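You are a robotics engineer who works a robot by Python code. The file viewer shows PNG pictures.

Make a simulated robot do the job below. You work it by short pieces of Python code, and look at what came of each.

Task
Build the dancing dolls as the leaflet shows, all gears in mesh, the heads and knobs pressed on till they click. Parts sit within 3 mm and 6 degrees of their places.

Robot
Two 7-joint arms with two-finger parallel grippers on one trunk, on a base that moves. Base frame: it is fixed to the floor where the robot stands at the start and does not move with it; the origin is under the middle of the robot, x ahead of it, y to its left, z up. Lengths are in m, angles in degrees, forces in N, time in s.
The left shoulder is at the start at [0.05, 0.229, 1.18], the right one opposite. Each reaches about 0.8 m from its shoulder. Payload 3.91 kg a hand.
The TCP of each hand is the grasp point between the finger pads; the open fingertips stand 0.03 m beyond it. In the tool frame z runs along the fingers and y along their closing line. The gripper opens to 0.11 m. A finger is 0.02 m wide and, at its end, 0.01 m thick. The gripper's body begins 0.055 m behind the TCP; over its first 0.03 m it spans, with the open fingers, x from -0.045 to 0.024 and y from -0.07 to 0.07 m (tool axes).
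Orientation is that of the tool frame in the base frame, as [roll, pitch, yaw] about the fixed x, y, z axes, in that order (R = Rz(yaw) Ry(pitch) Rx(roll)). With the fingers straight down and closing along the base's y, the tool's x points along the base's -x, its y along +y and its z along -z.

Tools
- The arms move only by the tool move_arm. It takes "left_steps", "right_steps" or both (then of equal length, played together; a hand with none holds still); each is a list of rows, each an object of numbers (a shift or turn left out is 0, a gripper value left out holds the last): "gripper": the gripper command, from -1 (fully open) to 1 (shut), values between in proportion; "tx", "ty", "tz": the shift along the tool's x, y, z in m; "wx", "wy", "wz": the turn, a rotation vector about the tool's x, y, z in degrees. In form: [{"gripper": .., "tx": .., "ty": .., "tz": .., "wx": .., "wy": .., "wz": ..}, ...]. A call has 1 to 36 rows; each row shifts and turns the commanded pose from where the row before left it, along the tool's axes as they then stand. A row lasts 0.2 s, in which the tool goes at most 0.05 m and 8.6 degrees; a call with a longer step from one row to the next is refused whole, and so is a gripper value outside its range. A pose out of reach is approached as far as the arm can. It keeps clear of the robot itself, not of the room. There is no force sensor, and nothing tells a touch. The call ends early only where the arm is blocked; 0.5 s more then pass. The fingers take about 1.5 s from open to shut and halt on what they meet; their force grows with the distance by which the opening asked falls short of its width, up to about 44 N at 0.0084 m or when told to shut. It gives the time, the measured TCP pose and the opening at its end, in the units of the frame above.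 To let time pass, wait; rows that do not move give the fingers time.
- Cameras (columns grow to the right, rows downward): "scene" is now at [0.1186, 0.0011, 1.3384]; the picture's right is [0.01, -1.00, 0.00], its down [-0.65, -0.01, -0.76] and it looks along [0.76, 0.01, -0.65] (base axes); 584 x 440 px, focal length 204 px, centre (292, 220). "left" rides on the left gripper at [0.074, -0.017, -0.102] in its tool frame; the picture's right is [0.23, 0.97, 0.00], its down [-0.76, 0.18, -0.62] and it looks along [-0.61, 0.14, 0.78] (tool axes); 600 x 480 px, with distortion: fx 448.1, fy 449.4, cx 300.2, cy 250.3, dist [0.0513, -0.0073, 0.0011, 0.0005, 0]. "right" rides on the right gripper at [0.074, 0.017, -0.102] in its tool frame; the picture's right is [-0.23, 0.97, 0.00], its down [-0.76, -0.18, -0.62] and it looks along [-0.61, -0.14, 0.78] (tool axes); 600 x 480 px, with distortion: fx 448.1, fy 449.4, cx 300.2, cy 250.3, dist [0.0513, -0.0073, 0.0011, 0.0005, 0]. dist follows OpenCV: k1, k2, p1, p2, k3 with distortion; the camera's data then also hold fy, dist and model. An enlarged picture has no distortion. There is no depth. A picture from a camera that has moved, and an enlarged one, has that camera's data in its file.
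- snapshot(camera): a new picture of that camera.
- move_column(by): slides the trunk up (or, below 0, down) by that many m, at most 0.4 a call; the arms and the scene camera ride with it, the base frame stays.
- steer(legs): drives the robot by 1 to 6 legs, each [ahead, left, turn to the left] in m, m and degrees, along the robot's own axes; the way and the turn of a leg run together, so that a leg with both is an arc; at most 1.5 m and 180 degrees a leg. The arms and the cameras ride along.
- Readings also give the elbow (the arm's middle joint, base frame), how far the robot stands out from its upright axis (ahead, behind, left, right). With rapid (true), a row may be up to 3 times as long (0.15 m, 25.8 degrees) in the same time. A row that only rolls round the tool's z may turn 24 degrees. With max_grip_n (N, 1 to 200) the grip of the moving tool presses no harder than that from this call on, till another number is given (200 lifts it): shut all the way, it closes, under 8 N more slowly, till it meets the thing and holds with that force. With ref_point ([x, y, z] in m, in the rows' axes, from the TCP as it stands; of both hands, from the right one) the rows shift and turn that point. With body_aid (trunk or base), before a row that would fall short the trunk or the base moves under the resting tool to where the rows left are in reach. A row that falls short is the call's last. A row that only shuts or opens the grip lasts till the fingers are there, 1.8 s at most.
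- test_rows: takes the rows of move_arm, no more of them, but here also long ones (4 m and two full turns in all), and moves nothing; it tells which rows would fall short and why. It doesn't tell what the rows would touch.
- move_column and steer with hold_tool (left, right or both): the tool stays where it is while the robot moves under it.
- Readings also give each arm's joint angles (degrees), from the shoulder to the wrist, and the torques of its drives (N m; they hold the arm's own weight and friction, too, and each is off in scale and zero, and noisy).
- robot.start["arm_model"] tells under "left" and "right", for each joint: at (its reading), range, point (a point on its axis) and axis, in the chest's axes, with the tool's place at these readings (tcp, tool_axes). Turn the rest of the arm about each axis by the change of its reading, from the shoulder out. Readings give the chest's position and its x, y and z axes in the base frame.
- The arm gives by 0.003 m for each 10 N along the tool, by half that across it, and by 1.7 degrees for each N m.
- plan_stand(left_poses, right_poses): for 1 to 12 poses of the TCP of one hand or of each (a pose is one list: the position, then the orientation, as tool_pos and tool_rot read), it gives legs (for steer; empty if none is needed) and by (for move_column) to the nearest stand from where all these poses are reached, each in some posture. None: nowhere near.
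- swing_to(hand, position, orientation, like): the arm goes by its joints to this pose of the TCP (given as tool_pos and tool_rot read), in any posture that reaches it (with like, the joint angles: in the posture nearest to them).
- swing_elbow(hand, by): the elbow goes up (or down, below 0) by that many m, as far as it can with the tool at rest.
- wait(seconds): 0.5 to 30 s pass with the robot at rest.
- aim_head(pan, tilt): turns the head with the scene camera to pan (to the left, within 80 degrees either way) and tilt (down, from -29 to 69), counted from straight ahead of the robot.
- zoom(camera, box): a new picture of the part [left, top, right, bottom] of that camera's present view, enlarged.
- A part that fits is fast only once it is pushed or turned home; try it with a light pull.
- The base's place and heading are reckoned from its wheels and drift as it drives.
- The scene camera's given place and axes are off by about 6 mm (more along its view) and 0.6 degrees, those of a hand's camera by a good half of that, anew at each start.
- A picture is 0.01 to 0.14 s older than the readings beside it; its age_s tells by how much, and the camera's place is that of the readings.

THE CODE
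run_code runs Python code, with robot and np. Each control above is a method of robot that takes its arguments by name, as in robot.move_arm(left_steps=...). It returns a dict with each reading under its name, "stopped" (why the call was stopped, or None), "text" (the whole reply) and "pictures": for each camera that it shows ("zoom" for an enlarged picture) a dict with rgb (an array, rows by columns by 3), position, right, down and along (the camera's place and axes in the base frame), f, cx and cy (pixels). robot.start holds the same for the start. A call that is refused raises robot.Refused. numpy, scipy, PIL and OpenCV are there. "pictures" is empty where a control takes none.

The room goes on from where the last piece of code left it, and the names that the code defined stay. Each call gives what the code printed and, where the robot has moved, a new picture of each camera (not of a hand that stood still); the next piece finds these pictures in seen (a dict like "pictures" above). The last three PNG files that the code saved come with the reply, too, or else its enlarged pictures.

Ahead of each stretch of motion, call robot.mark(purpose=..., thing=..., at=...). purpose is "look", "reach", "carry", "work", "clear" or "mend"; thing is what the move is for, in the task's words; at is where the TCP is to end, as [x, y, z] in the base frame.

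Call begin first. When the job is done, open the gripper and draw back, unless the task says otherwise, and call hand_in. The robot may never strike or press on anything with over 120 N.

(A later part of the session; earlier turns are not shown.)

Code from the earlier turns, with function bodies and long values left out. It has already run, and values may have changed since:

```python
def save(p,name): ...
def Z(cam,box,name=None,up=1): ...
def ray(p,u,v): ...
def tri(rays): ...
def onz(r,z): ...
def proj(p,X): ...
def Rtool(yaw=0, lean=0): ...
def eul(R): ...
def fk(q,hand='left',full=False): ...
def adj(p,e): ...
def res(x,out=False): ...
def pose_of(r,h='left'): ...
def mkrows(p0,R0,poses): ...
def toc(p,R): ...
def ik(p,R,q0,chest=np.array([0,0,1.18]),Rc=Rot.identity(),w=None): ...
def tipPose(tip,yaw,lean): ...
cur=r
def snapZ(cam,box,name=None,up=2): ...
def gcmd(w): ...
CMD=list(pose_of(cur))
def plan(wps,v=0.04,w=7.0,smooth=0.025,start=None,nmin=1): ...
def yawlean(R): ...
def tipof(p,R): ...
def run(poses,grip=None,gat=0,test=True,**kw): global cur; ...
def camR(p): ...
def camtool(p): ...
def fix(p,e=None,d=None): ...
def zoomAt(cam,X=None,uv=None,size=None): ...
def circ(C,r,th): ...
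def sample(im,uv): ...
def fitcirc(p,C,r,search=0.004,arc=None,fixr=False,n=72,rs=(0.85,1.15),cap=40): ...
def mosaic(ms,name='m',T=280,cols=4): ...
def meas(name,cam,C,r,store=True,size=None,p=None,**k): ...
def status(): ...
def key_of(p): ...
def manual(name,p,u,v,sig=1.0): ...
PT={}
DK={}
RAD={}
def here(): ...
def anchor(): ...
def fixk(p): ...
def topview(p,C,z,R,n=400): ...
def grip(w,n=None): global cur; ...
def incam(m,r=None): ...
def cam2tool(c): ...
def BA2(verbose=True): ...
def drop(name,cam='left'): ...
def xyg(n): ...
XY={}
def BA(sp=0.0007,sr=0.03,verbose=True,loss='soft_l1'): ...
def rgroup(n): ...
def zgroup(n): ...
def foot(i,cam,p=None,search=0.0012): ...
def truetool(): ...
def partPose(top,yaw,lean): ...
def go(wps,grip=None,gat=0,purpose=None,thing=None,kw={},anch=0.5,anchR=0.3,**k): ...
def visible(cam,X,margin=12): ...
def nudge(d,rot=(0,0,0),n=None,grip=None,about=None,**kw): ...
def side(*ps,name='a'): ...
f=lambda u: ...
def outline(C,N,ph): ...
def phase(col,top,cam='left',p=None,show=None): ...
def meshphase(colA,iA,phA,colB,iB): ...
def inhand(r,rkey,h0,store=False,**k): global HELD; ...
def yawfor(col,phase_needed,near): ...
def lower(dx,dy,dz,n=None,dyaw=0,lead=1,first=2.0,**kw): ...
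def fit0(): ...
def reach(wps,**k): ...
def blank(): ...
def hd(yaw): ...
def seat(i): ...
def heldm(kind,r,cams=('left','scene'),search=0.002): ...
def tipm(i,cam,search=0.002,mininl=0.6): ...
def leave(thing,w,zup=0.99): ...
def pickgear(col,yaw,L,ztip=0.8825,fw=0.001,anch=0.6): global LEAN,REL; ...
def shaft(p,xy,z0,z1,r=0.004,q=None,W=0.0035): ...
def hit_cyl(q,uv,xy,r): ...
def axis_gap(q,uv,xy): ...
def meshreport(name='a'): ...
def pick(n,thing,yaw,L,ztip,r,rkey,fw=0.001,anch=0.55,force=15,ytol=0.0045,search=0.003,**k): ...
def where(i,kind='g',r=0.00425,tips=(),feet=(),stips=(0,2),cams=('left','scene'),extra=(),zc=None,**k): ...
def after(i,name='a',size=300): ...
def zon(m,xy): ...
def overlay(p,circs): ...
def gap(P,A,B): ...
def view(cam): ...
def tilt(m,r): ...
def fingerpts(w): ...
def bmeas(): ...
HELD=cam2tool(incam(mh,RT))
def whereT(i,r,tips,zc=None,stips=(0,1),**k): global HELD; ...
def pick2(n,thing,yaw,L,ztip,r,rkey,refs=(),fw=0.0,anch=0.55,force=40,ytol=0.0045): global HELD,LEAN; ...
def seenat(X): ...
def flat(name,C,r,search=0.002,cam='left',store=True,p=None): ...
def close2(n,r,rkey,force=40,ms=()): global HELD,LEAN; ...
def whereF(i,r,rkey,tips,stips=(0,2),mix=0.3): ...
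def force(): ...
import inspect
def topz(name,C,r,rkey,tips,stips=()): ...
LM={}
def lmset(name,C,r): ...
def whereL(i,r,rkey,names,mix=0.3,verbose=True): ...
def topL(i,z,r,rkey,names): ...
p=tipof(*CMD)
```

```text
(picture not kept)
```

```python
p=tipof(*CMD);robot.mark(purpose='clear',thing='knob',at=[float(p[0]),float(p[1]),0.99]);grip(0.033,40)
G=PT['h1'].copy();Y=31;L=10
w=[tipPose([p[0],p[1],0.957],70,0),tipPose([p[0]+.015,p[1]+0.033,0.968],68,0.5),tipPose([G[0]-0.004,G[1]-0.006,0.955],Y,L),tipPose([G[0],G[1],0.922],Y,L)]
go(w,purpose='reach',thing='head',w=8,v=0.047,smooth=0.022,anch=0.3)
ms=[]
for n in ['h1','h2','h3']:
    if visible('left',PT[n]):
        m=flat(n,PT[n],0.003,search=0.004);ms.append(m)
        if m['inl']<0.6: drop(n)
BA(verbose=False);print(PT['h1']);mosaic(ms,T=200,cols=4)
p,R=truetool();print('in tool',R.inv().apply(PT['h1']-p),'tip',tipof(p,R));side(zoomAt('left',PT['h1']-[0,0,.012],size=130),name='a')
```

```text
t 258.4 stop None tip(cam) [ 0.5871 -0.0932  0.9188] yaw,lean,roll [70.02 -0.27  0.34] cam-cmd mm [-1.72  0.11 -1.16] [-0.14  0.41  0.02] w 0.033
   q [73.1, 64.2, -76.7, 107.1, -97.2, 90.1, -2.2] elbow z 1.1431 head [0.1753 0.0679 1.3402] tq [7.87, 1.45, 6.99, 0.82, 0.03, 0.08, -0.15]
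t 262.5 stop None tip(cam) [0.8809 0.5406 0.9239] yaw,lean,roll [31.24 10.07  0.17] cam-cmd mm [-0.77 -1.72  1.91] [0.18 0.03 0.24] w 0.033
   q [87.5, 118.8, -101.1, 45.3, -84.0, 72.3, -156.5] elbow z 1.1815 head [0.1752 0.0679 1.3386] tq [-2.37, 0.69, 5.29, -1.32, -0.13, -0.09, -0.12]
h1 left C [0.8814 0.5413 0.8957] r 3.00 inl 0.94 moved [-0.03  0.02]
cost 103.5 n 282 big 0 [] now [('left', [0.2, 0.76, 0.1], [0.0, -0.0, 0.0])]
[0.8817 0.5421 0.8957]
in tool [0.0041 0.0003 0.058 ] tip [0.8811 0.5414 0.924 ]
at 262 s; pictures: scene, left, m.png, a.png
```

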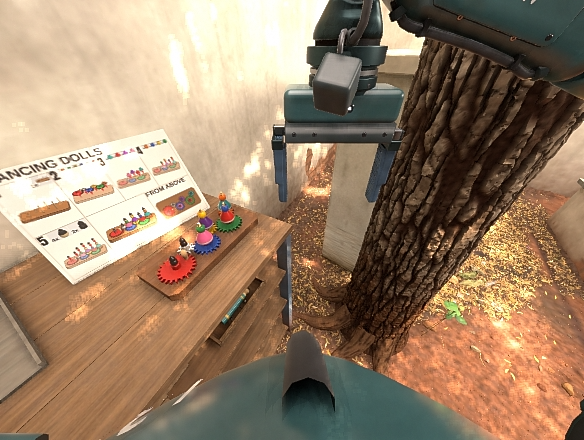

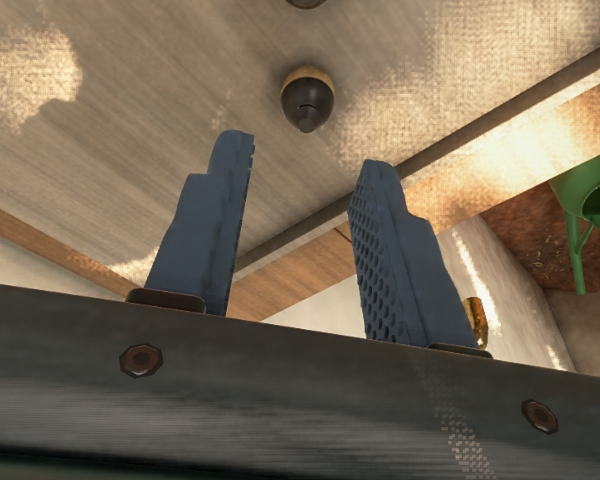

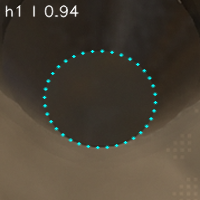

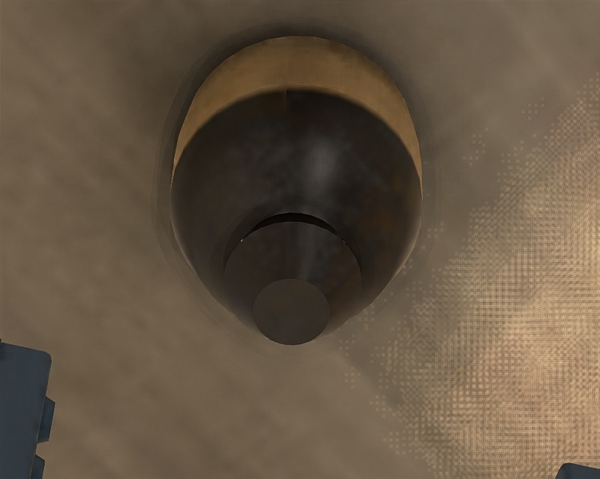

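```python
def pickhead(n,Y,L,ztip,fw,anch=0.55):
    G=PT[n];go([tipPose(np.r_[G[:2],ztip]+fw*hd(Y),Y,L)],v=0.018,anch=anch,purpose='reach',thing='head')
    m=flat(n,PT[n],0.003,search=0.003);BA(verbose=False)
    p,R=truetool();h0=R.inv().apply(PT[n]-p);print(h0,tipof(p,R));mosaic([m],T=160,cols=6)
    assert abs(h0[1])<0.004 and abs(tipof(p,R)[2]-ztip)<0.0025 and m['inl']>0.5
    close2(n,0.003,'bun',40,[m])
pickhead('h1',31,10,0.8703,0.001)
```

```text
t 263.9 stop None tip(cam) [0.8812 0.5426 0.8696] yaw,lean,roll [31.32 10.05  0.26] cam-cmd mm [-1.25 -0.17 -0.69] [0.25 0.09 0.32] w 0.033
   q [98.4, 116.9, -113.4, 40.9, -84.4, 67.4, -158.2] elbow z 1.1526 head [0.1753 0.068  1.3369] tq [-1.91, -2.05, 4.24, -1.34, 0.02, -0.1, -0.12]
h1 left C [0.8807 0.5422 0.8957] r 3.00 inl 0.94 moved [0.03 0.02]
cost 104.5 n 283 big 0 [] now [('left', [0.82, -0.04, 0.03], [-0.0, -0.0, -0.0])]
[-0.0039 -0.      0.0043] [0.882  0.5426 0.8697]
before [-0.0039 -0.      0.0043] tip [0.882  0.5426 0.8697]
t 264.6 stop None tip(cam) [0.8821 0.5435 0.8695] yaw,lean,roll [30.68 10.04  0.25] cam-cmd mm [-0.38  0.75 -0.81] [ 0.23  0.1  -0.32] w 0.0194
   q [98.3, 117.0, -113.4, 40.9, -84.3, 67.3, -158.7] elbow z 1.1541 head [0.1753 0.0679 1.3369] tq [-2.0, -1.8, 4.56, -1.54, -0.02, -0.02, -0.13]
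held left C [0.8818 0.5434 0.8955] r 3.01 inl 0.97 moved [-0.01  0.02]
in hand by size [-0.0038  0.0001  0.0038] by height [-0.0042  0.0002  0.0043]
at 265 s; pictures: scene, left, m.png, a.png
```

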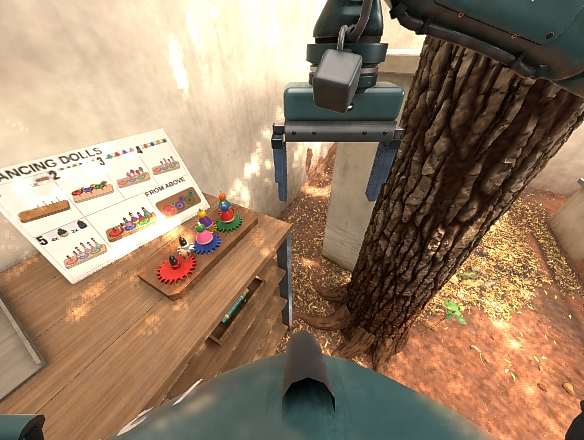

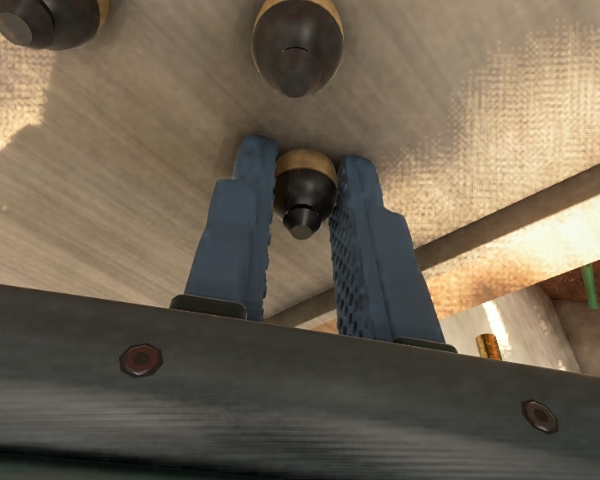

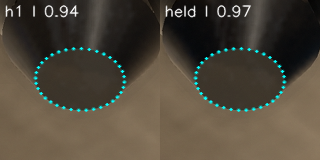

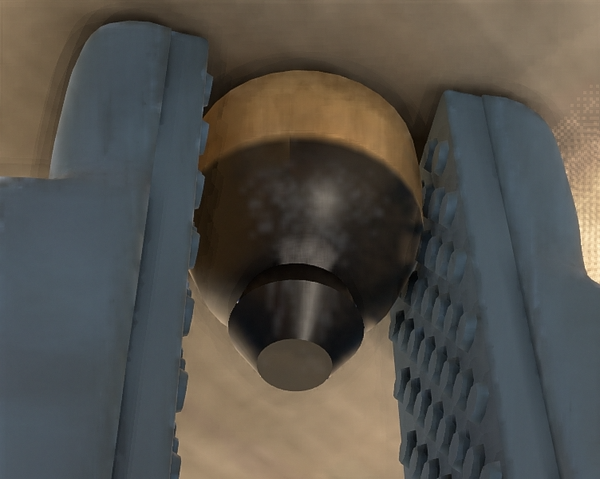

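```python
def carryhead(i,Y0,Y2,L,ztr=1.042,zh=1.022,dx=0.001,dy=0.0):
    top=CMD[0]+CMD[1].apply(HELD);P=XY['p%d'%i]+[dx,dy]
    a=np.array([0.665,0.02])
    w=[partPose(top+[0,0,0.05],Y0,L),partPose(np.r_[top[:2]+0.25*(a-top[:2]),0.995],Y0+0.2*(Y2-Y0),L),partPose(np.r_[a,ztr],Y0+0.7*(Y2-Y0),L),partPose(np.r_[P,ztr],Y2,L),partPose(np.r_[P,zh],Y2,L)]
    go(w,purpose='carry',thing='head',w=8,v=0.047,smooth=0.022,anch=0.5)
carryhead(5,31,-33,10)
print([(j,visible('left',PT['p%d'%j]),visible('scene',PT['p%d'%j])) for j in (2,3,4,5)])
whereF(5,0.003,'bun',[5,4,3],stips=(2,3))
```

```text
t 269.9 stop None tip(cam) [ 0.6228 -0.3357  0.9962] yaw,lean,roll [-33.07  10.15  -0.25] cam-cmd mm [0.72 3.36 0.34] [-0.29  0.01 -0.07] w 0.0194
   q [87.4, 18.2, -72.3, 39.6, -112.6, 92.3, -128.2] elbow z 1.1734 head [0.1752 0.0678 1.3402] tq [12.79, 0.2, 4.18, 1.78, -0.13, 0.09, -0.12]
[(2, False, True), (3, False, True), (4, False, True), (5, np.True_, True)]
p5 left C [ 0.6206 -0.3372  0.9737] r 2.98 inl 0.88 moved [-0.21  1.33]
p2 scene C [ 0.5757 -0.193   0.9737] r 3.05 inl 0.96 moved [-0.02 -0.02]
p3 scene C [ 0.6177 -0.2412  0.9737] r 2.96 inl 0.85 moved [-0.03  0.04]
cost 106.1 n 286 big 0 [] now [('left', [-0.07, -1.06, 0.4], [-0.01, -0.0, -0.0]), ('scene', [0.0, 0.0, 0.0], [-0.0, -0.0, -0.0])]
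held left C [ 0.6226 -0.3352  1.0224] r 3.00 inl 0.96 moved [-0.06 -0.  ]
in tool [-0.004   0.0002  0.0041] by size [-0.0038  0.0001  0.0038] lean,roll [10.15 -0.25] OFFSET mm [1.57 2.19] z 1.0229
at 270 s; pictures: scene, left, m.png
```

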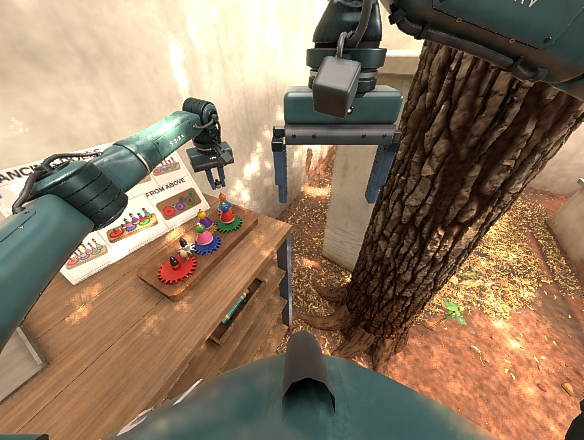

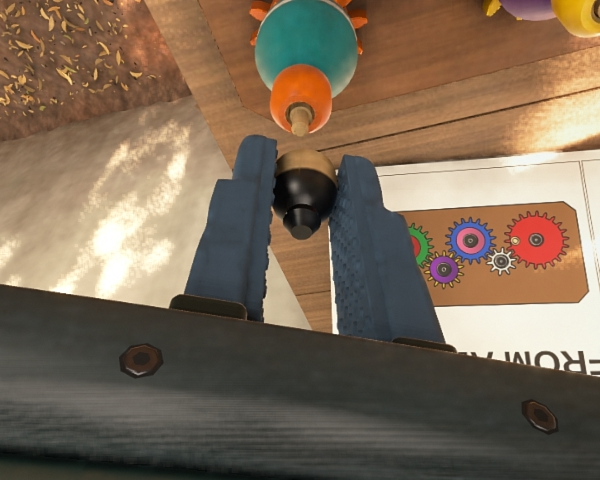

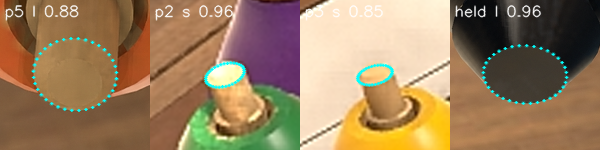

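```python
side(zoomAt('left',[*XY['p5'],0.955],size=150),zoomAt('scene',[*XY['p5'],0.99],size=60),name='a')
```

```text
at 270 s; pictures: a.png
```

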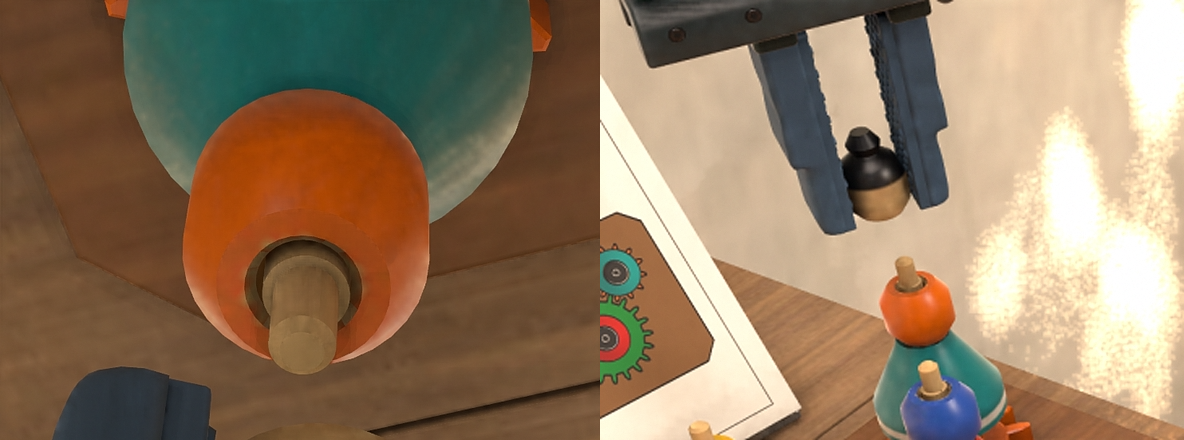

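```python
def rimfit(i,C=None,search=0.002,arc=(-80,80),r=0.0053,fixr=False):
    C=np.r_[XY['p%d'%i],0.9645] if C is None else C
    return meas('rim','left',seenat(C),r,search=search,store=False,arc=arc,fixr=fixr,rs=(.94,1.06),n=90)
m1=rimfit(5);m2=rimfit(5,arc=(-115,115))
p,R=truetool();top=p+R.apply(HELD);print(top)
m3=meas('held','scene',top,0.003,search=0.0015,store=False,fixr=True,cap=60);m4=flat('held',top,0.003,cam='scene',store=False)
mosaic([m1,m2,m3,m4],T=280,cols=4)
```

```text
rim left C [ 0.6209 -0.3377  0.9641] r 5.36 inl 1.00 moved [ 0.02 -0.32]
rim left C [ 0.6209 -0.3377  0.9641] r 5.37 inl 1.00 moved [ 0.03 -0.33]
[ 0.6225 -0.3363  1.0228]
held scene C [ 0.6229 -0.337   1.0228] r 3.00 inl 0.89 moved [ 0.46 -0.72]
held scene C [ 0.6229 -0.337   1.0228] r 3.00 inl 0.86 moved [ 0.8  -1.78]
at 270 s; pictures: m.png
```

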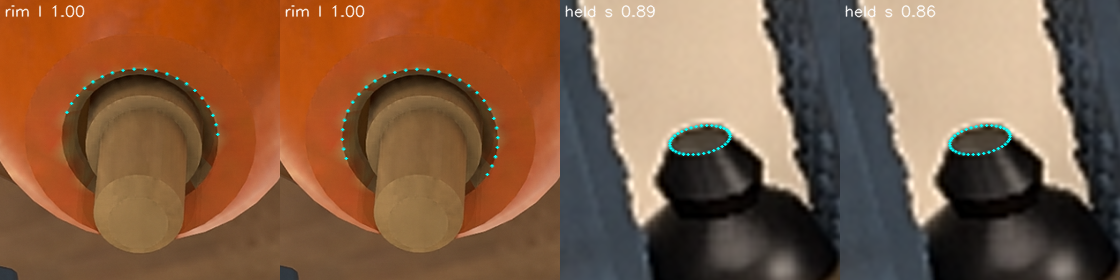

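```python
RIM={}
def whereH(i,first=False,stips=(2,3),arc=(-75,75),usetip=None,scene=True,htop=None):
    ms=[tipm(j,'scene',0.0008) for j in stips];ms=[m for m in ms if m]
    if ms: BA(verbose=False)
    p,R=here();o=cam2tool(np.zeros(3));O=p+R.apply(o)
    mh=flat('held',p+R.apply(HELD if htop is None else htop),0.003,store=False,search=0.0015 if htop is None else 0.003);hs=cam2tool(incam(mh,RAD['bun']));u=(hs-o)/np.linalg.norm(hs-o)
    h=o+u*(0.7*((HELD-o)@u)+0.3*np.linalg.norm(hs-o)) if htop is None else hs;top=p+R.apply(h)
    A=[np.eye(3)/0.0009];b=[np.zeros(3)]
    def addray(org,dr,X,s,sign):
        dr=dr/np.linalg.norm(dr);Pm=np.eye(3)-np.outer(dr,dr);A.append(sign*Pm/s);b.append(Pm@(X-org)/s)
    def dirof(m): return R.apply(cam2tool(incam(m,m['r']))-o)
    if first:
        mt=meas('tip','left',PT['p%d'%i],0.003,search=0.003,rs=(.96,1.04),store=False);addray(O,dirof(mt),PT['p%d'%i],0.0001,1);ms.append(mt)
        mr=meas('rim','left',np.r_[mt['C'][:2],0.9645],0.00536,search=0.0015,store=False,arc=arc,fixr=True,n=90)
    else:
        mr=meas('rim','left',RIM[i],0.00536,search=0.0025,store=False,arc=arc,fixr=True,n=90)
        if mr['inl']>0.6: addray(O,dirof(mr),RIM[i],0.0001,1)
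    ms+=[mr,mh]
    if scene:
        m=meas('held','scene',top,0.003,search=0.003,store=False,fixr=True,cap=60);ms.append(m)
        if m['inl']>0.6:
            so=fix(m['p'])['position']+DK.get(('scene',cur['time']),np.zeros(6))[:3];dr=m['C']-fix(m['p'])['position'];addray(top,dr,so,0.0003,1)
    d=np.linalg.lstsq(np.vstack(A),np.concatenate(b),rcond=None)[0];c=top+d
    if first:
        dr=dirof(mr);RIM[i]=O+d+dr*(0.9645-(O+d)[2])/dr[2];print('rim',RIM[i])
    mosaic(ms,T=150,cols=8);off=(c[:2]-XY['p%d'%i])*1e3
    print('fix',(d*1e3).round(2),'in tool',h,'by size',hs,'lean,roll',np.round(yawlean(R)[1:],2),'OFFSET mm',off.round(2),'z',round(c[2],4));return off,c[2]
off,z=whereH(5,first=True)
robot.mark(purpose='carry',thing='head',at=[float(XY['p5'][0]),float(XY['p5'][1]),1.008])
lower(-0.9,-1.2,(1.0057-z)*1e3)
off,z=whereH(5)
```

```text
p2 scene C [ 0.5757 -0.1929  0.9737] r 3.04 inl 0.96 moved [-0.02 -0.02]
p3 scene C [ 0.6177 -0.2411  0.9737] r 2.98 inl 0.89 moved [-0.01  0.05]
cost 106.1 n 286 big 0 [] now [('left', [-0.07, -1.06, 0.4], [-0.01, -0.0, -0.0]), ('scene', [0.0, 0.0, 0.0], [-0.0, -0.0, -0.0])]
held left C [ 0.6226 -0.3352  1.0224] r 3.00 inl 0.96 moved [ 0.01 -0.03]
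tip left C [ 0.6206 -0.3372  0.9737] r 2.98 inl 0.93 moved [-0.19  1.18]
rim left C [ 0.6207 -0.3376  0.9645] r 5.36 inl 1.00 moved [ 0.07 -0.35]
held scene C [ 0.6206 -0.3325  1.0225] r 3.00 inl 0.42 moved [-1.84  2.68]
rim [ 0.6209 -0.3387  0.9645]
fix [ 0.01 -1.09  0.3 ] in tool [-0.004   0.0002  0.0041] by size [-0.0038  0.0001  0.0038] lean,roll [10.15 -0.25] OFFSET mm [1.65 2.17] z 1.0228
t 271.1 stop None tip(cam) [ 0.6204 -0.3402  0.9793] yaw,lean,roll [-33.04  10.05  -0.19] cam-cmd mm [-0.75  0.05  0.47] [-0.19  0.06 -0.04] w 0.0194
   q [86.0, 17.5, -72.8, 38.6, -112.8, 90.4, -128.1] elbow z 1.1681 head [0.1753 0.0679 1.3402] tq [12.91, 0.28, 4.06, 1.93, -0.18, -0.01, -0.12]
p2 scene C [ 0.5758 -0.1929  0.9737] r 3.06 inl 0.99 moved [-0.   -0.02]
p3 scene C [ 0.6177 -0.2412  0.9737] r 3.01 inl 0.83 moved [0.02 0.  ]
cost 106.2 n 288 big 0 [] now [('scene', [0.0, 0.0, -0.0], [0.0, 0.0, -0.0])]
held left C [ 0.6202 -0.3397  1.0054] r 3.00 inl 0.97 moved [-0.06 -0.  ]
rim left C [ 0.6206 -0.3393  0.9645] r 5.36 inl 1.00 moved [-0.29 -0.54]
held scene C [ 0.6178 -0.3343  1.0055] r 3.00 inl 0.51 moved [-2.28  5.33]
fix [0.27 0.54 0.03] in tool [-0.004   0.0002  0.0041] by size [-0.0039  0.0001  0.0039] lean,roll [10.05 -0.19] OFFSET mm [-0.43 -0.72] z 1.0055
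at 271 s; pictures: scene, left, m.png
```

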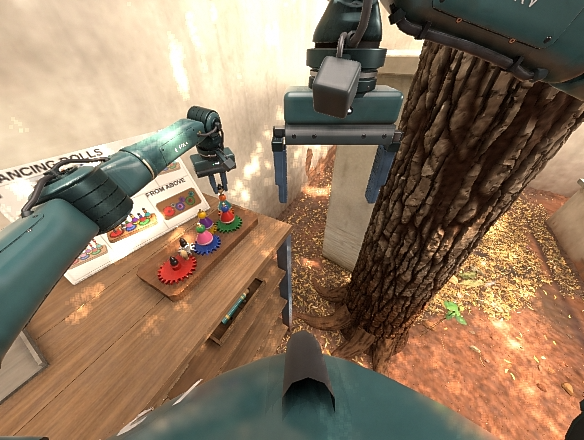

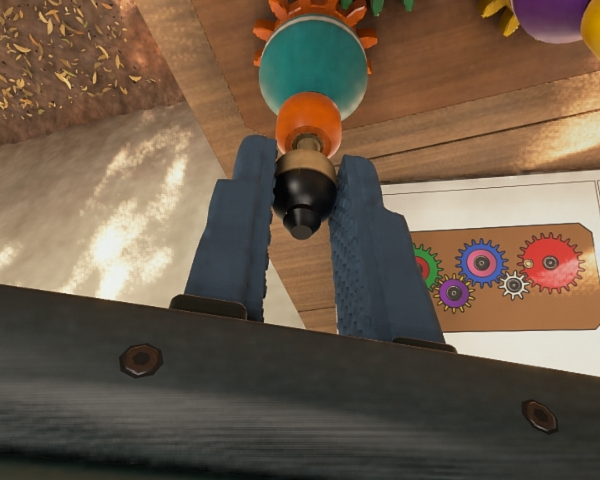

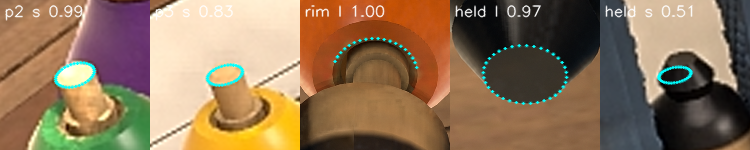

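```python
src=inspect.getsource(whereH).replace("m=meas('held','scene',top,0.003,search=0.003,store=False,fixr=True,cap=60);ms.append(m)",
"d=np.linalg.lstsq(np.vstack(A),np.concatenate(b),rcond=None)[0];ps=zoomAt('scene',top+d);cs=[meas('held','scene',top+d+[0,0,e],0.003,search=0.0004,store=False,fixr=True,cap=60,p=ps) for e in (0,0.0008,-0.0008)];m=max(cs,key=lambda x:x['inl']);ms.append(m)")
exec(src)
off,z=whereH(5)
```

```text
p2 scene C [ 0.5758 -0.1929  0.9737] r 3.06 inl 0.99 moved [-0.   -0.01]
p3 scene C [ 0.6178 -0.2412  0.9737] r 3.01 inl 0.83 moved [ 0.04 -0.  ]
cost 106.2 n 288 big 0 [] now [('scene', [-0.0, 0.0, -0.0], [0.0, 0.0, -0.0])]
held left C [ 0.6202 -0.3397  1.0054] r 3.00 inl 0.97 moved [-0.06 -0.  ]
rim left C [ 0.6206 -0.3393  0.9645] r 5.36 inl 1.00 moved [-0.29 -0.54]
held scene C [ 0.6206 -0.3395  1.0055] r 3.00 inl 0.86 moved [ 0.23 -0.4 ]
held scene C [ 0.6195 -0.3385  1.0063] r 3.00 inl 0.85 moved [-0.84  0.62]
held scene C [ 0.6217 -0.3405  1.0047] r 3.00 inl 0.85 moved [ 1.32 -1.36]
fix [0.09 0.61 0.3 ] in tool [-0.004   0.0002  0.0041] by size [-0.0039  0.0001  0.0039] lean,roll [10.05 -0.19] OFFSET mm [-0.6  -0.66] z 1.0058
at 271 s; pictures: m.png
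```

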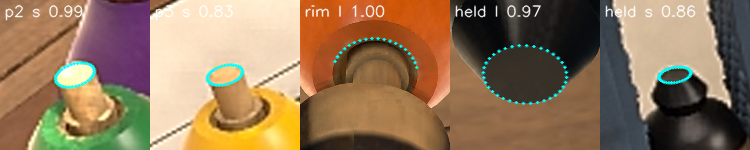

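```python
tq0=np.array(cur['left_joint torques'])
robot.mark(purpose='work',thing='head',at=[float(XY['p5'][0]),float(XY['p5'][1]),0.998])
lower(0.45,0.5,-14.0,n=4,first=0.8);force()
off,z=whereH(5);after(5)
```

```text
t 272.4 stop None tip(cam) [ 0.6227 -0.3401  0.9713] yaw,lean,roll [-32.9   10.28  -0.07] cam-cmd mm [ 0.89 -0.37  6.47] [-0.21 -0.2   0.1 ] w 0.0194
   q [85.2, 17.5, -73.1, 38.5, -113.1, 89.6, -127.9] elbow z 1.165 head [0.1748 0.0689 1.3404] tq [9.64, -1.24, 2.65, 1.25, 0.54, -0.01, -0.17]
hand pushes with about [-1.4 -1.1 -5.9] N
p2 scene C [ 0.5757 -0.1929  0.9737] r 3.06 inl 0.92 moved [-0.1   0.03]
p3 scene C [ 0.6176 -0.2412  0.9737] r 3.04 inl 0.90 moved [-0.11 -0.04]
cost 106.3 n 290 big 0 [] now [('scene', [0.02, 0.01, 0.01], [0.0, -0.0, 0.0])]
held left C [ 0.6223 -0.3396  0.9974] r 3.01 inl 0.94 moved [ 0.01 -0.02]
rim left C [ 0.6216 -0.3398  0.9645] r 5.36 inl 0.73 moved [ 0.76 -1.1 ]
held scene C [ 0.6223 -0.3397  0.997 ] r 3.00 inl 0.83 moved [ 0.52 -1.07]
held scene C [ 0.6213 -0.3387  0.9978] r 3.00 inl 0.83 moved [-0.54 -0.07]
held scene C [ 0.6234 -0.3407  0.9962] r 3.00 inl 0.85 moved [ 1.58 -2.05]
fix [-0.9   1.12  0.22] in tool [-0.004   0.0002  0.004 ] by size [-0.0037  0.0001  0.0037] lean,roll [10.28 -0.07] OFFSET mm [ 0.46 -0.02] z 0.9978
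top now [ 0.6223 -0.3396  0.9974]
at 272 s; pictures: scene, left, m.png, a.png
```

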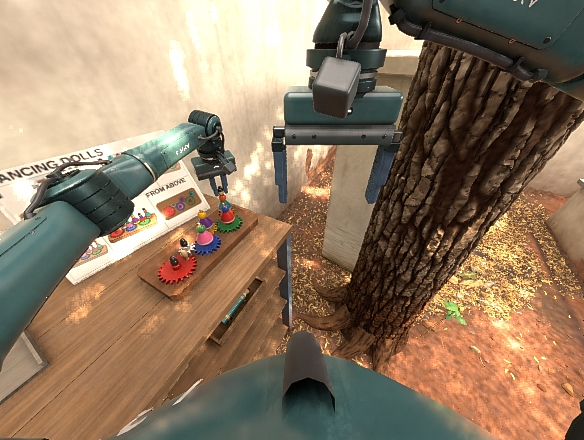

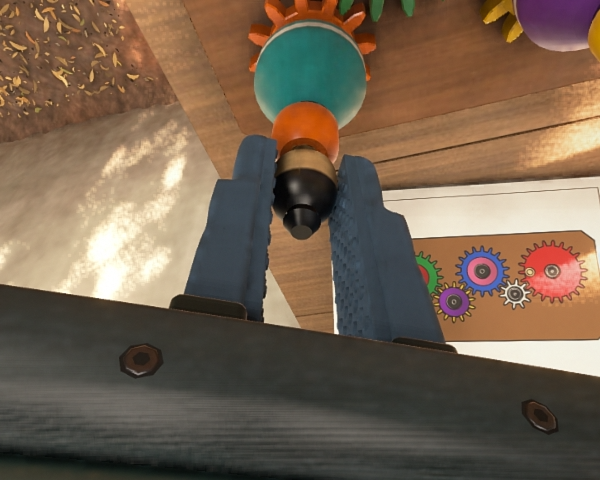

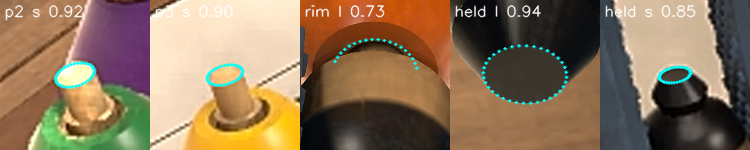

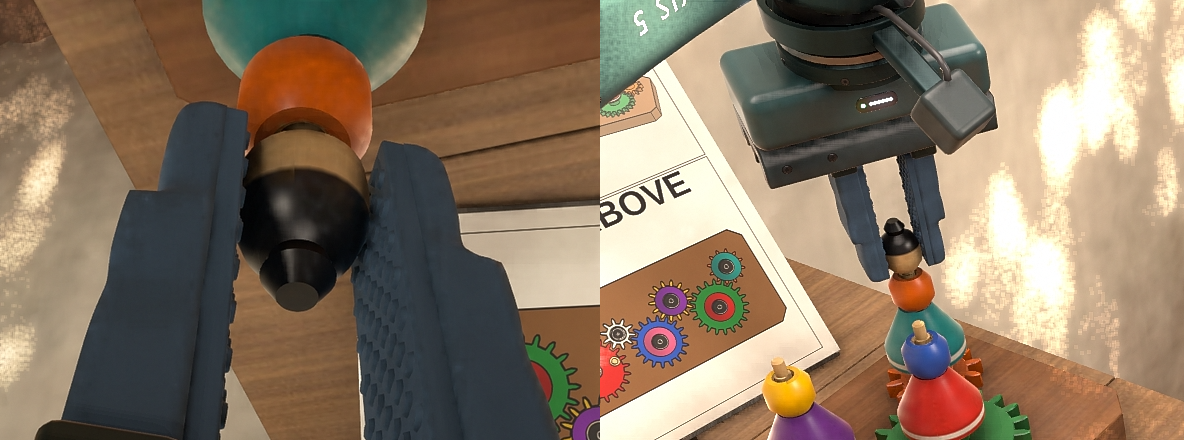

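```python
nudge([-0.2,0,-6],n=3);force()
off,z=whereH(5,arc=(-40,40));after(5)
```

```text
t 273.1 stop None tip(cam) [ 0.6218 -0.3387  0.9681] yaw,lean,roll [-32.97  10.42  -0.21] cam-cmd mm [0.21 1.14 9.25] [-0.4  -0.24  0.04] w 0.0194
   q [84.8, 17.6, -73.2, 38.6, -113.2, 89.0, -127.9] elbow z 1.1619 head [0.1743 0.0693 1.3405] tq [6.88, -0.41, 1.69, 1.0, 0.52, -0.07, -0.12]
   dq [-0.4  0.1 -0.1  0.1 -0.1 -0.6  0. ]
hand pushes with about [ -0.2  -1.3 -10.5] N
p2 scene C [ 0.5757 -0.1929  0.9737] r 3.04 inl 0.97 moved [-0.02  0.03]
p3 scene C [ 0.6177 -0.2411  0.9737] r 3.09 inl 0.83 moved [0.02 0.14]
cost 106.6 n 292 big 0 [] now [('scene', [-0.01, -0.02, 0.01], [-0.0, -0.0, -0.0])]
held left C [ 0.6214 -0.3381  0.9942] r 3.01 inl 0.96 moved [ 0.01 -0.03]
rim left C [ 0.6187 -0.3375  0.9645] r 5.36 inl 0.40 moved [-2.18  1.24]
held scene C [ 0.6209 -0.3383  0.9944] r 3.00 inl 0.82 moved [-0.36 -0.23]
held scene C [ 0.6199 -0.3373  0.9952] r 3.00 inl 0.81 moved [-1.4   0.73]
held scene C [ 0.6219 -0.3392  0.9936] r 3.00 inl 0.82 moved [ 0.68 -1.2 ]
fix [-0.28 -0.28 -0.03] in tool [-0.004   0.0001  0.004 ] by size [-0.0036  0.0001  0.0035] lean,roll [10.42 -0.21] OFFSET mm [0.16 0.08] z 0.9944
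top now [ 0.6214 -0.3381  0.9942]
at 273 s; pictures: scene, left, m.png, a.png
```

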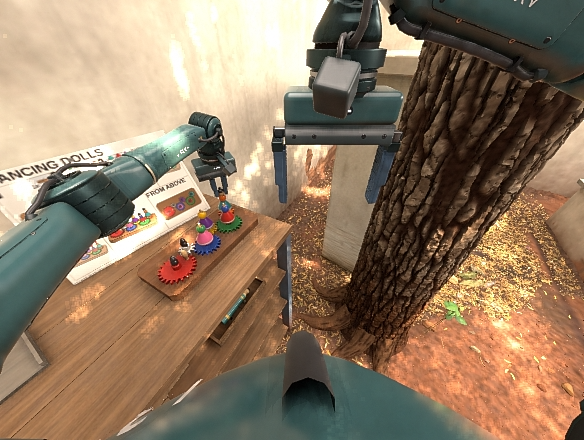

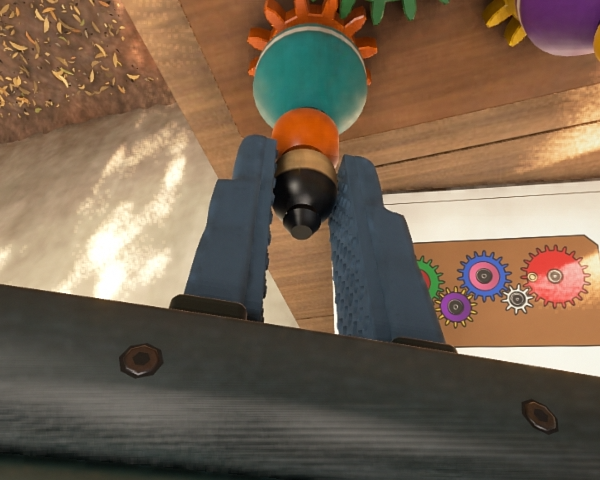

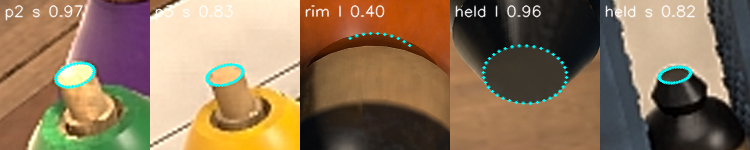

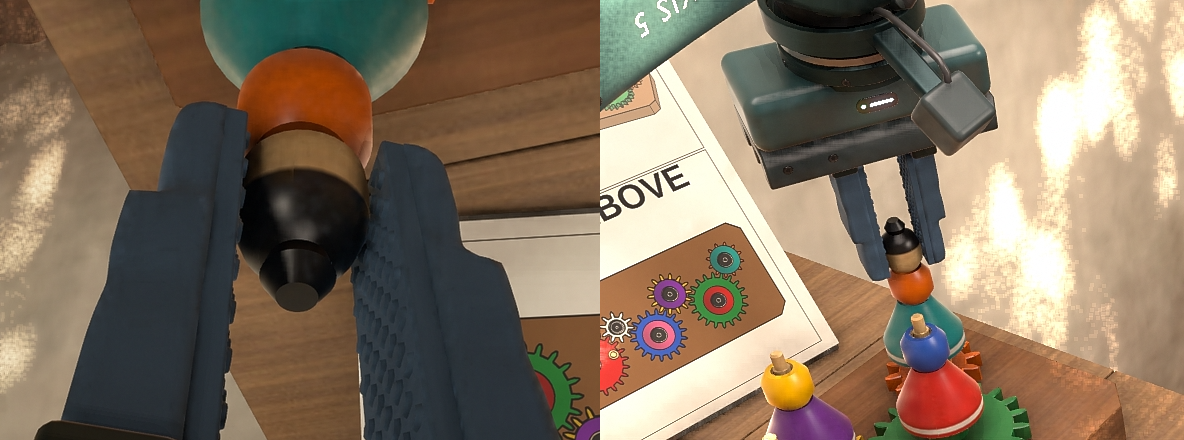

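```python
def topS(i,z=0.9945,stips=(2,3)):
    ms=[tipm(j,'scene',0.0008) for j in stips];ms=[m for m in ms if m]
    if ms: BA(verbose=False)
    C=np.r_[XY['p%d'%i],z];ps=zoomAt('scene',C)
    cs=[meas('top','scene',C+[0,0,e],0.003,search=0.0004,store=False,fixr=True,cap=60,p=ps) for e in (0,0.0008,-0.0008)];m=max(cs,key=lambda x:x['inl'])
    O=fix(ps)['position'];u=m['C']-O;t=((C-O)[:2]@u[:2])/(u[:2]@u[:2]);print('scene: top on the peg axis',O+t*u)
    p,R=here();ml=flat('top',C,0.003,store=False,search=0.004);hs=cam2tool(incam(ml,RAD['bun']));print('top in tool',hs,'was',HELD,'top by hand camera',p+R.apply(hs))
    mosaic(ms+[m,ml],T=150,cols=8)
def pull(i,up,rise=7.0):
    robot.mark(purpose='work',thing='head',at=[float(XY['p%d'%i][0]),float(XY['p%d'%i][1]),1.004])
    nudge([0,0,up],n=3);force();grip(0,3);nudge([0,0,rise],n=3);force()
pull(5,9.0);topS(5);after(5)
```

```text
t 273.9 stop None tip(cam) [ 0.6222 -0.3392  0.9678] yaw,lean,roll [-33.1    9.92  -0.04] cam-cmd mm [0.73 0.47 0.01] [ 0.01  0.09 -0.1 ] w 0.0194
   q [85.0, 17.5, -73.2, 38.4, -112.9, 89.4, -128.1] elbow z 1.162 head [0.1752 0.0679 1.34  ] tq [13.36, -0.32, 4.11, 1.24, -0.03, 0.15, -0.18]
   dq [ 0.2 -0.1  0.  -0.2  0.3  0.4 -0.2]
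hand pushes with about [-0.4  0.1  0.6] N
t 274.5 stop None tip(cam) [ 0.6222 -0.3391  0.9679] yaw,lean,roll [-33.1    9.89  -0.04] cam-cmd mm [0.78 0.49 0.05] [ 0.03  0.12 -0.1 ] w 0.0199
   q [85.0, 17.5, -73.2, 38.3, -112.8, 89.4, -128.2] elbow z 1.162 head [0.1753 0.0679 1.3402] tq [13.19, -0.36, 4.26, 1.25, -0.13, 0.04, -0.16]
t 275.6 stop None tip(cam) [ 0.6227 -0.3396  0.9741] yaw,lean,roll [-32.93   9.73   0.04] cam-cmd mm [ 1.35 -0.13 -0.67] [0.18 0.21 0.07] w 0.0209
   q [85.8, 17.1, -73.1, 37.6, -112.6, 90.1, -128.6] elbow z 1.1639 head [0.1756 0.0677 1.3402] tq [14.72, -0.19, 4.69, 2.27, -0.21, -0.03, -0.16]
   dq [ 0.8 -0.4  0.1 -0.7  0.2  0.7 -0.4]
hand pushes with about [-0.7 -0.1  3. ] N
p2 scene C [ 0.5758 -0.1929  0.9737] r 3.06 inl 0.94 moved [ 0.05 -0.04]
p3 scene C [ 0.6178 -0.2412  0.9737] r 3.03 inl 0.89 moved [ 0.04 -0.03]
cost 106.7 n 294 big 0 [] now [('scene', [-0.01, 0.01, -0.01], [0.0, 0.0, 0.0])]
top scene C [ 0.6217 -0.3391  0.9945] r 3.00 inl 0.85 moved [ 0.86 -0.72]
top scene C [ 0.6206 -0.3382  0.9953] r 3.00 inl 0.85 moved [-0.18  0.24]
top scene C [ 0.6227 -0.3401  0.9937] r 3.00 inl 0.85 moved [ 1.91 -1.69]
scene: top on the peg axis [ 0.6209 -0.3384  0.9951]
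top left C [ 0.6219 -0.3392  0.9945] r 2.98 inl 0.93 moved [-0.08  0.07]
top in tool [-0.0028  0.      0.0102] was [-0.0041  0.0002  0.0042] top by hand camera [ 0.6223 -0.3393  0.9941]
top now [ 0.6225 -0.3394  1.0002]
at 276 s; pictures: scene, left, m.png, a.png
```

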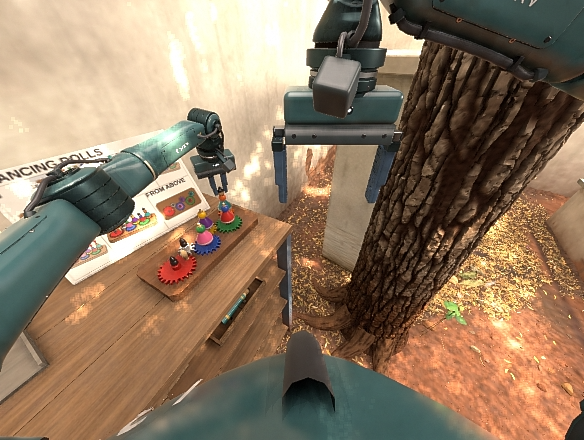

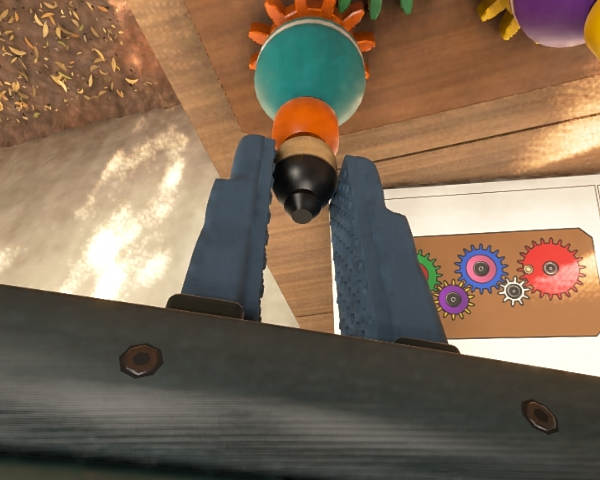

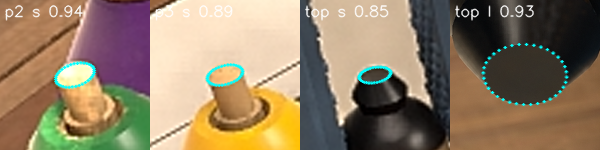

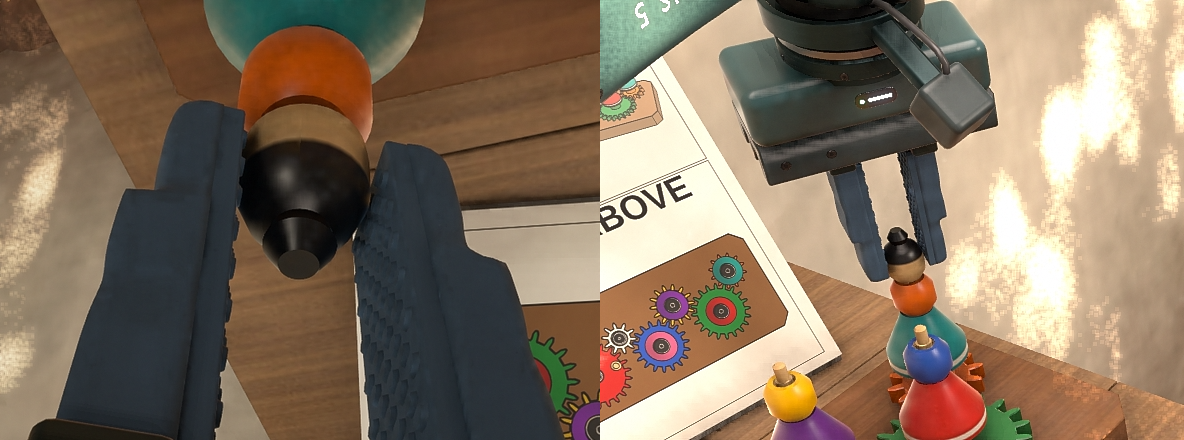

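```python
def tohead(n,Y,L,zup=1.013):
    p=tipof(*CMD);y0,l0,_=yawlean(CMD[1]);robot.mark(purpose='clear',thing='head',at=[float(p[0]),float(p[1]),zup+0.03]);grip(0.033,40)
    G=PT[n].copy();a=np.array([0.665,0.02])
    w=[tipPose([p[0],p[1],zup],y0,l0),tipPose([p[0]+0.003,p[1]+0.03,zup+0.008],y0+1,l0),tipPose(np.r_[a,zup],y0+0.35*(Y-y0),(l0+L)/2),tipPose([G[0]-0.003,G[1]-0.006,0.955],Y,L),tipPose([G[0],G[1],0.922],Y,L)]
    go(w,purpose='reach',thing='head',w=8,v=0.047,smooth=0.022,anch=0.3)
    m=flat(n,PT[n],0.003,search=0.004)
    if m['inl']<0.6: drop(n)
    BA(verbose=False);print(PT[n]);mosaic([m],T=200,cols=4)
    p,R=truetool();print('in tool',R.inv().apply(PT[n]-p),'tip',tipof(p,R))
G=PT['h2']
print(reach([tipPose([0.62,-0.33,1.02],-33,10),tipPose([0.665,0.02,1.01],-10,7),tipPose([G[0],G[1],0.93],30,5),tipPose([G[0],G[1],0.868],30,5),tipPose([0.665,0.02,1.01],-10,5),tipPose([*XY['p4'],1.015],-33,5),tipPose([*XY['p4'],0.955],-33,5)]))
tohead('h2',30,5)
```

```text
every row is in reach
t 276.2 stop None tip(cam) [ 0.6232 -0.3397  0.9765] yaw,lean,roll [-32.96   9.79   0.02] cam-cmd mm [ 1.8  -0.13  1.71] [0.14 0.17 0.04] w 0.0334
   q [85.9, 17.0, -73.1, 37.4, -112.6, 90.2, -128.7] elbow z 1.1667 head [0.1754 0.0679 1.3402] tq [12.8, -0.14, 4.06, 1.84, -0.1, 0.01, -0.15]
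t 281.2 stop None tip(cam) [0.8531 0.5111 0.9202] yaw,lean,roll [30.1   4.86 -0.03] cam-cmd mm [ 2.42 -0.09 -1.76] [-0.1   0.11  0.1 ] w 0.0334
   q [83.7, 122.6, -100.2, 55.7, -80.5, 74.8, -151.9] elbow z 1.1933 head [0.1755 0.068  1.3393] tq [-2.45, 1.33, 5.8, -1.53, -0.08, -0.01, -0.12]
h2 left C [0.8506 0.5108 0.8956] r 2.97 inl 0.97 moved [-0.01  0.04]
cost 107.0 n 295 big 0 [] now [('left', [-0.04, 0.31, 0.31], [0.0, -0.0, 0.0])]
[0.8507 0.5112 0.8956]
in tool [0.0042 0.001  0.0546] tip [0.853  0.5115 0.9205]
at 281 s; pictures: scene, left, m.png
```

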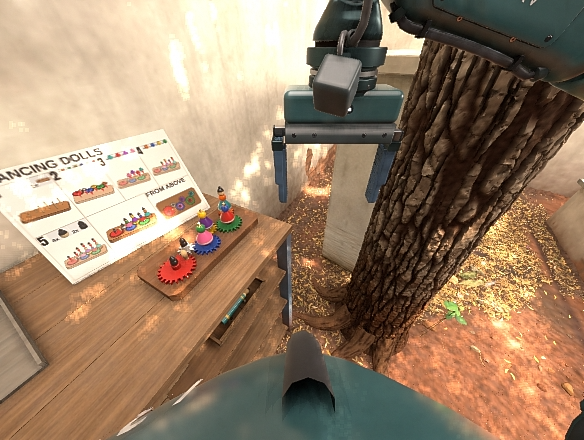

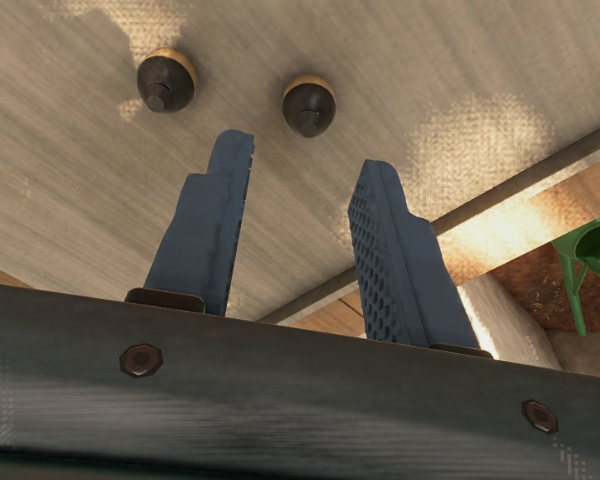

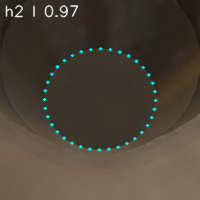

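```python
m=flat('h3',PT['h3'],0.003,search=0.004)
if m['inl']<0.6: drop('h3')
BA(verbose=False);print(PT['h3'])
pickhead('h2',30,5,0.8700,0.0003,anch=0.45)
```

```text
h3 left C [0.8797 0.4663 0.8956] r 2.97 inl 0.93 moved [0.04 0.04]
cost 107.1 n 296 big 0 [] now [('left', [-0.07, 0.28, 0.39], [0.0, -0.0, 0.0])]
[0.8799 0.4667 0.8956]
t 282.4 stop None tip(cam) [0.8511 0.511  0.8703] yaw,lean,roll [30.04  4.9  -0.03] cam-cmd mm [ 0.19 -0.33  0.3 ] [-0.07  0.07  0.04] w 0.0334
   q [91.0, 121.3, -110.7, 53.7, -80.8, 69.4, -152.4] elbow z 1.1708 head [0.1754 0.0679 1.3385] tq [-2.25, -0.47, 5.77, -1.6, 0.03, 0.0, -0.14]
h2 left C [0.8509 0.5108 0.8956] r 2.99 inl 0.93 moved [-0.   -0.01]
cost 107.3 n 297 big 0 [] now [('left', [-0.18, 0.4, 0.01], [0.0, 0.0, 0.0])]
[-0.0019 -0.0001  0.0047] [0.8509 0.5114 0.8703]
before [-0.0019 -0.0001  0.0047] tip [0.8509 0.5114 0.8703]
t 283.2 stop None tip(cam) [0.8515 0.5105 0.8706] yaw,lean,roll [30.02  4.92 -0.05] cam-cmd mm [ 0.55 -0.87  0.62] [-0.09  0.05  0.02] w 0.0196
   q [91.0, 121.2, -110.7, 53.8, -80.8, 69.4, -152.4] elbow z 1.169 head [0.1753 0.0679 1.3385] tq [-2.25, -0.05, 5.49, -1.71, -0.01, 0.06, -0.15]
held left C [0.8512 0.5104 0.896 ] r 3.00 inl 0.97 moved [0.02 0.02]
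in hand by size [-0.0017 -0.      0.0045] by height [-0.0019  0.      0.0047]
at 283 s; pictures: scene, left, m.png, a.png
```

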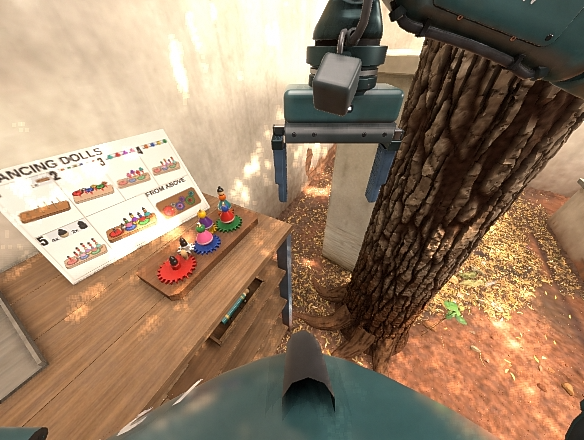

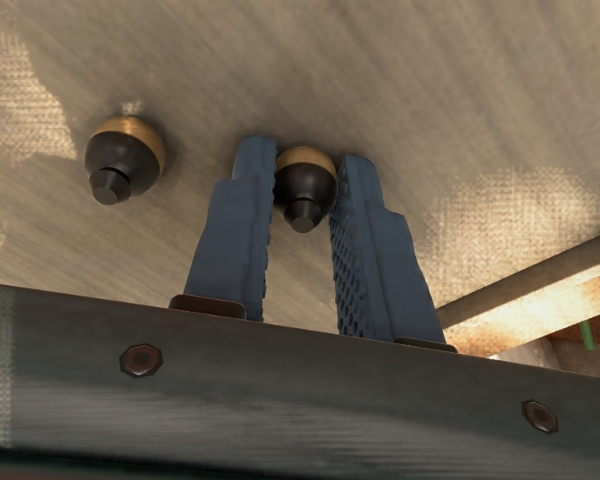

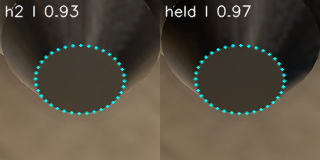

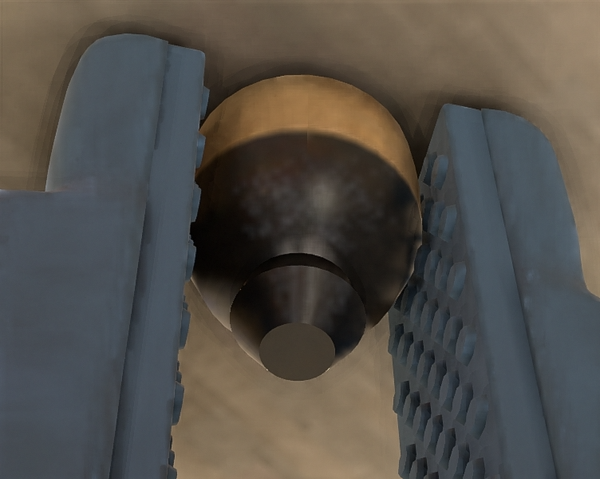

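```python
carryhead(4,30,-35,5,dx=0.0,dy=-0.001)
off,z=whereH(4,first=True)
```

```text
t 288.0 stop None tip(cam) [ 0.5733 -0.2927  0.9936] yaw,lean,roll [-34.91   4.95   0.13] cam-cmd mm [-2.15  2.55 -2.98] [ 0.13 -0.03  0.09] w 0.0196
   q [84.1, 26.4, -70.8, 61.4, -107.5, 99.7, -117.2] elbow z 1.1567 head [0.1755 0.0679 1.3383] tq [11.95, 0.34, 5.93, 1.1, -0.06, 0.0, -0.18]
p2 scene C [ 0.5758 -0.193   0.9737] r 3.08 inl 0.96 moved [ 0.02 -0.14]
p3 scene C [ 0.6178 -0.2413  0.9737] r 3.00 inl 0.89 moved [ 0.07 -0.09]
cost 107.5 n 299 big 0 [] now [('scene', [0.01, 0.03, -0.02], [0.0, 0.0, 0.0])]
held left C [ 0.573  -0.2926  1.019 ] r 2.99 inl 0.94 moved [ 0.03 -0.03]
tip left C [ 0.5771 -0.2984  0.9737] r 3.15 inl 0.26 moved [ 2.01 -4.3 ]
rim left C [ 0.5764 -0.2963  0.9645] r 5.36 inl 0.32 moved [-0.77  2.14]
held scene C [ 0.5724 -0.2902  1.0175] r 3.00 inl 0.46 moved [ 0.54 -1.53]
held scene C [ 0.5714 -0.2893  1.0183] r 3.00 inl 0.46 moved [-0.46 -0.58]
held scene C [ 0.5708 -0.2889  1.0167] r 3.00 inl 0.44 moved [-1.11 -0.15]
rim [ 0.5744 -0.2921  0.9645]
fix [-1.08  3.82 -1.61] in tool [-0.0018  0.      0.0046] by size [-0.0017  0.      0.0045] lean,roll [4.95 0.13] OFFSET mm [-3.25  5.4 ] z 1.0175
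at 288 s; pictures: scene, left, m.png
```

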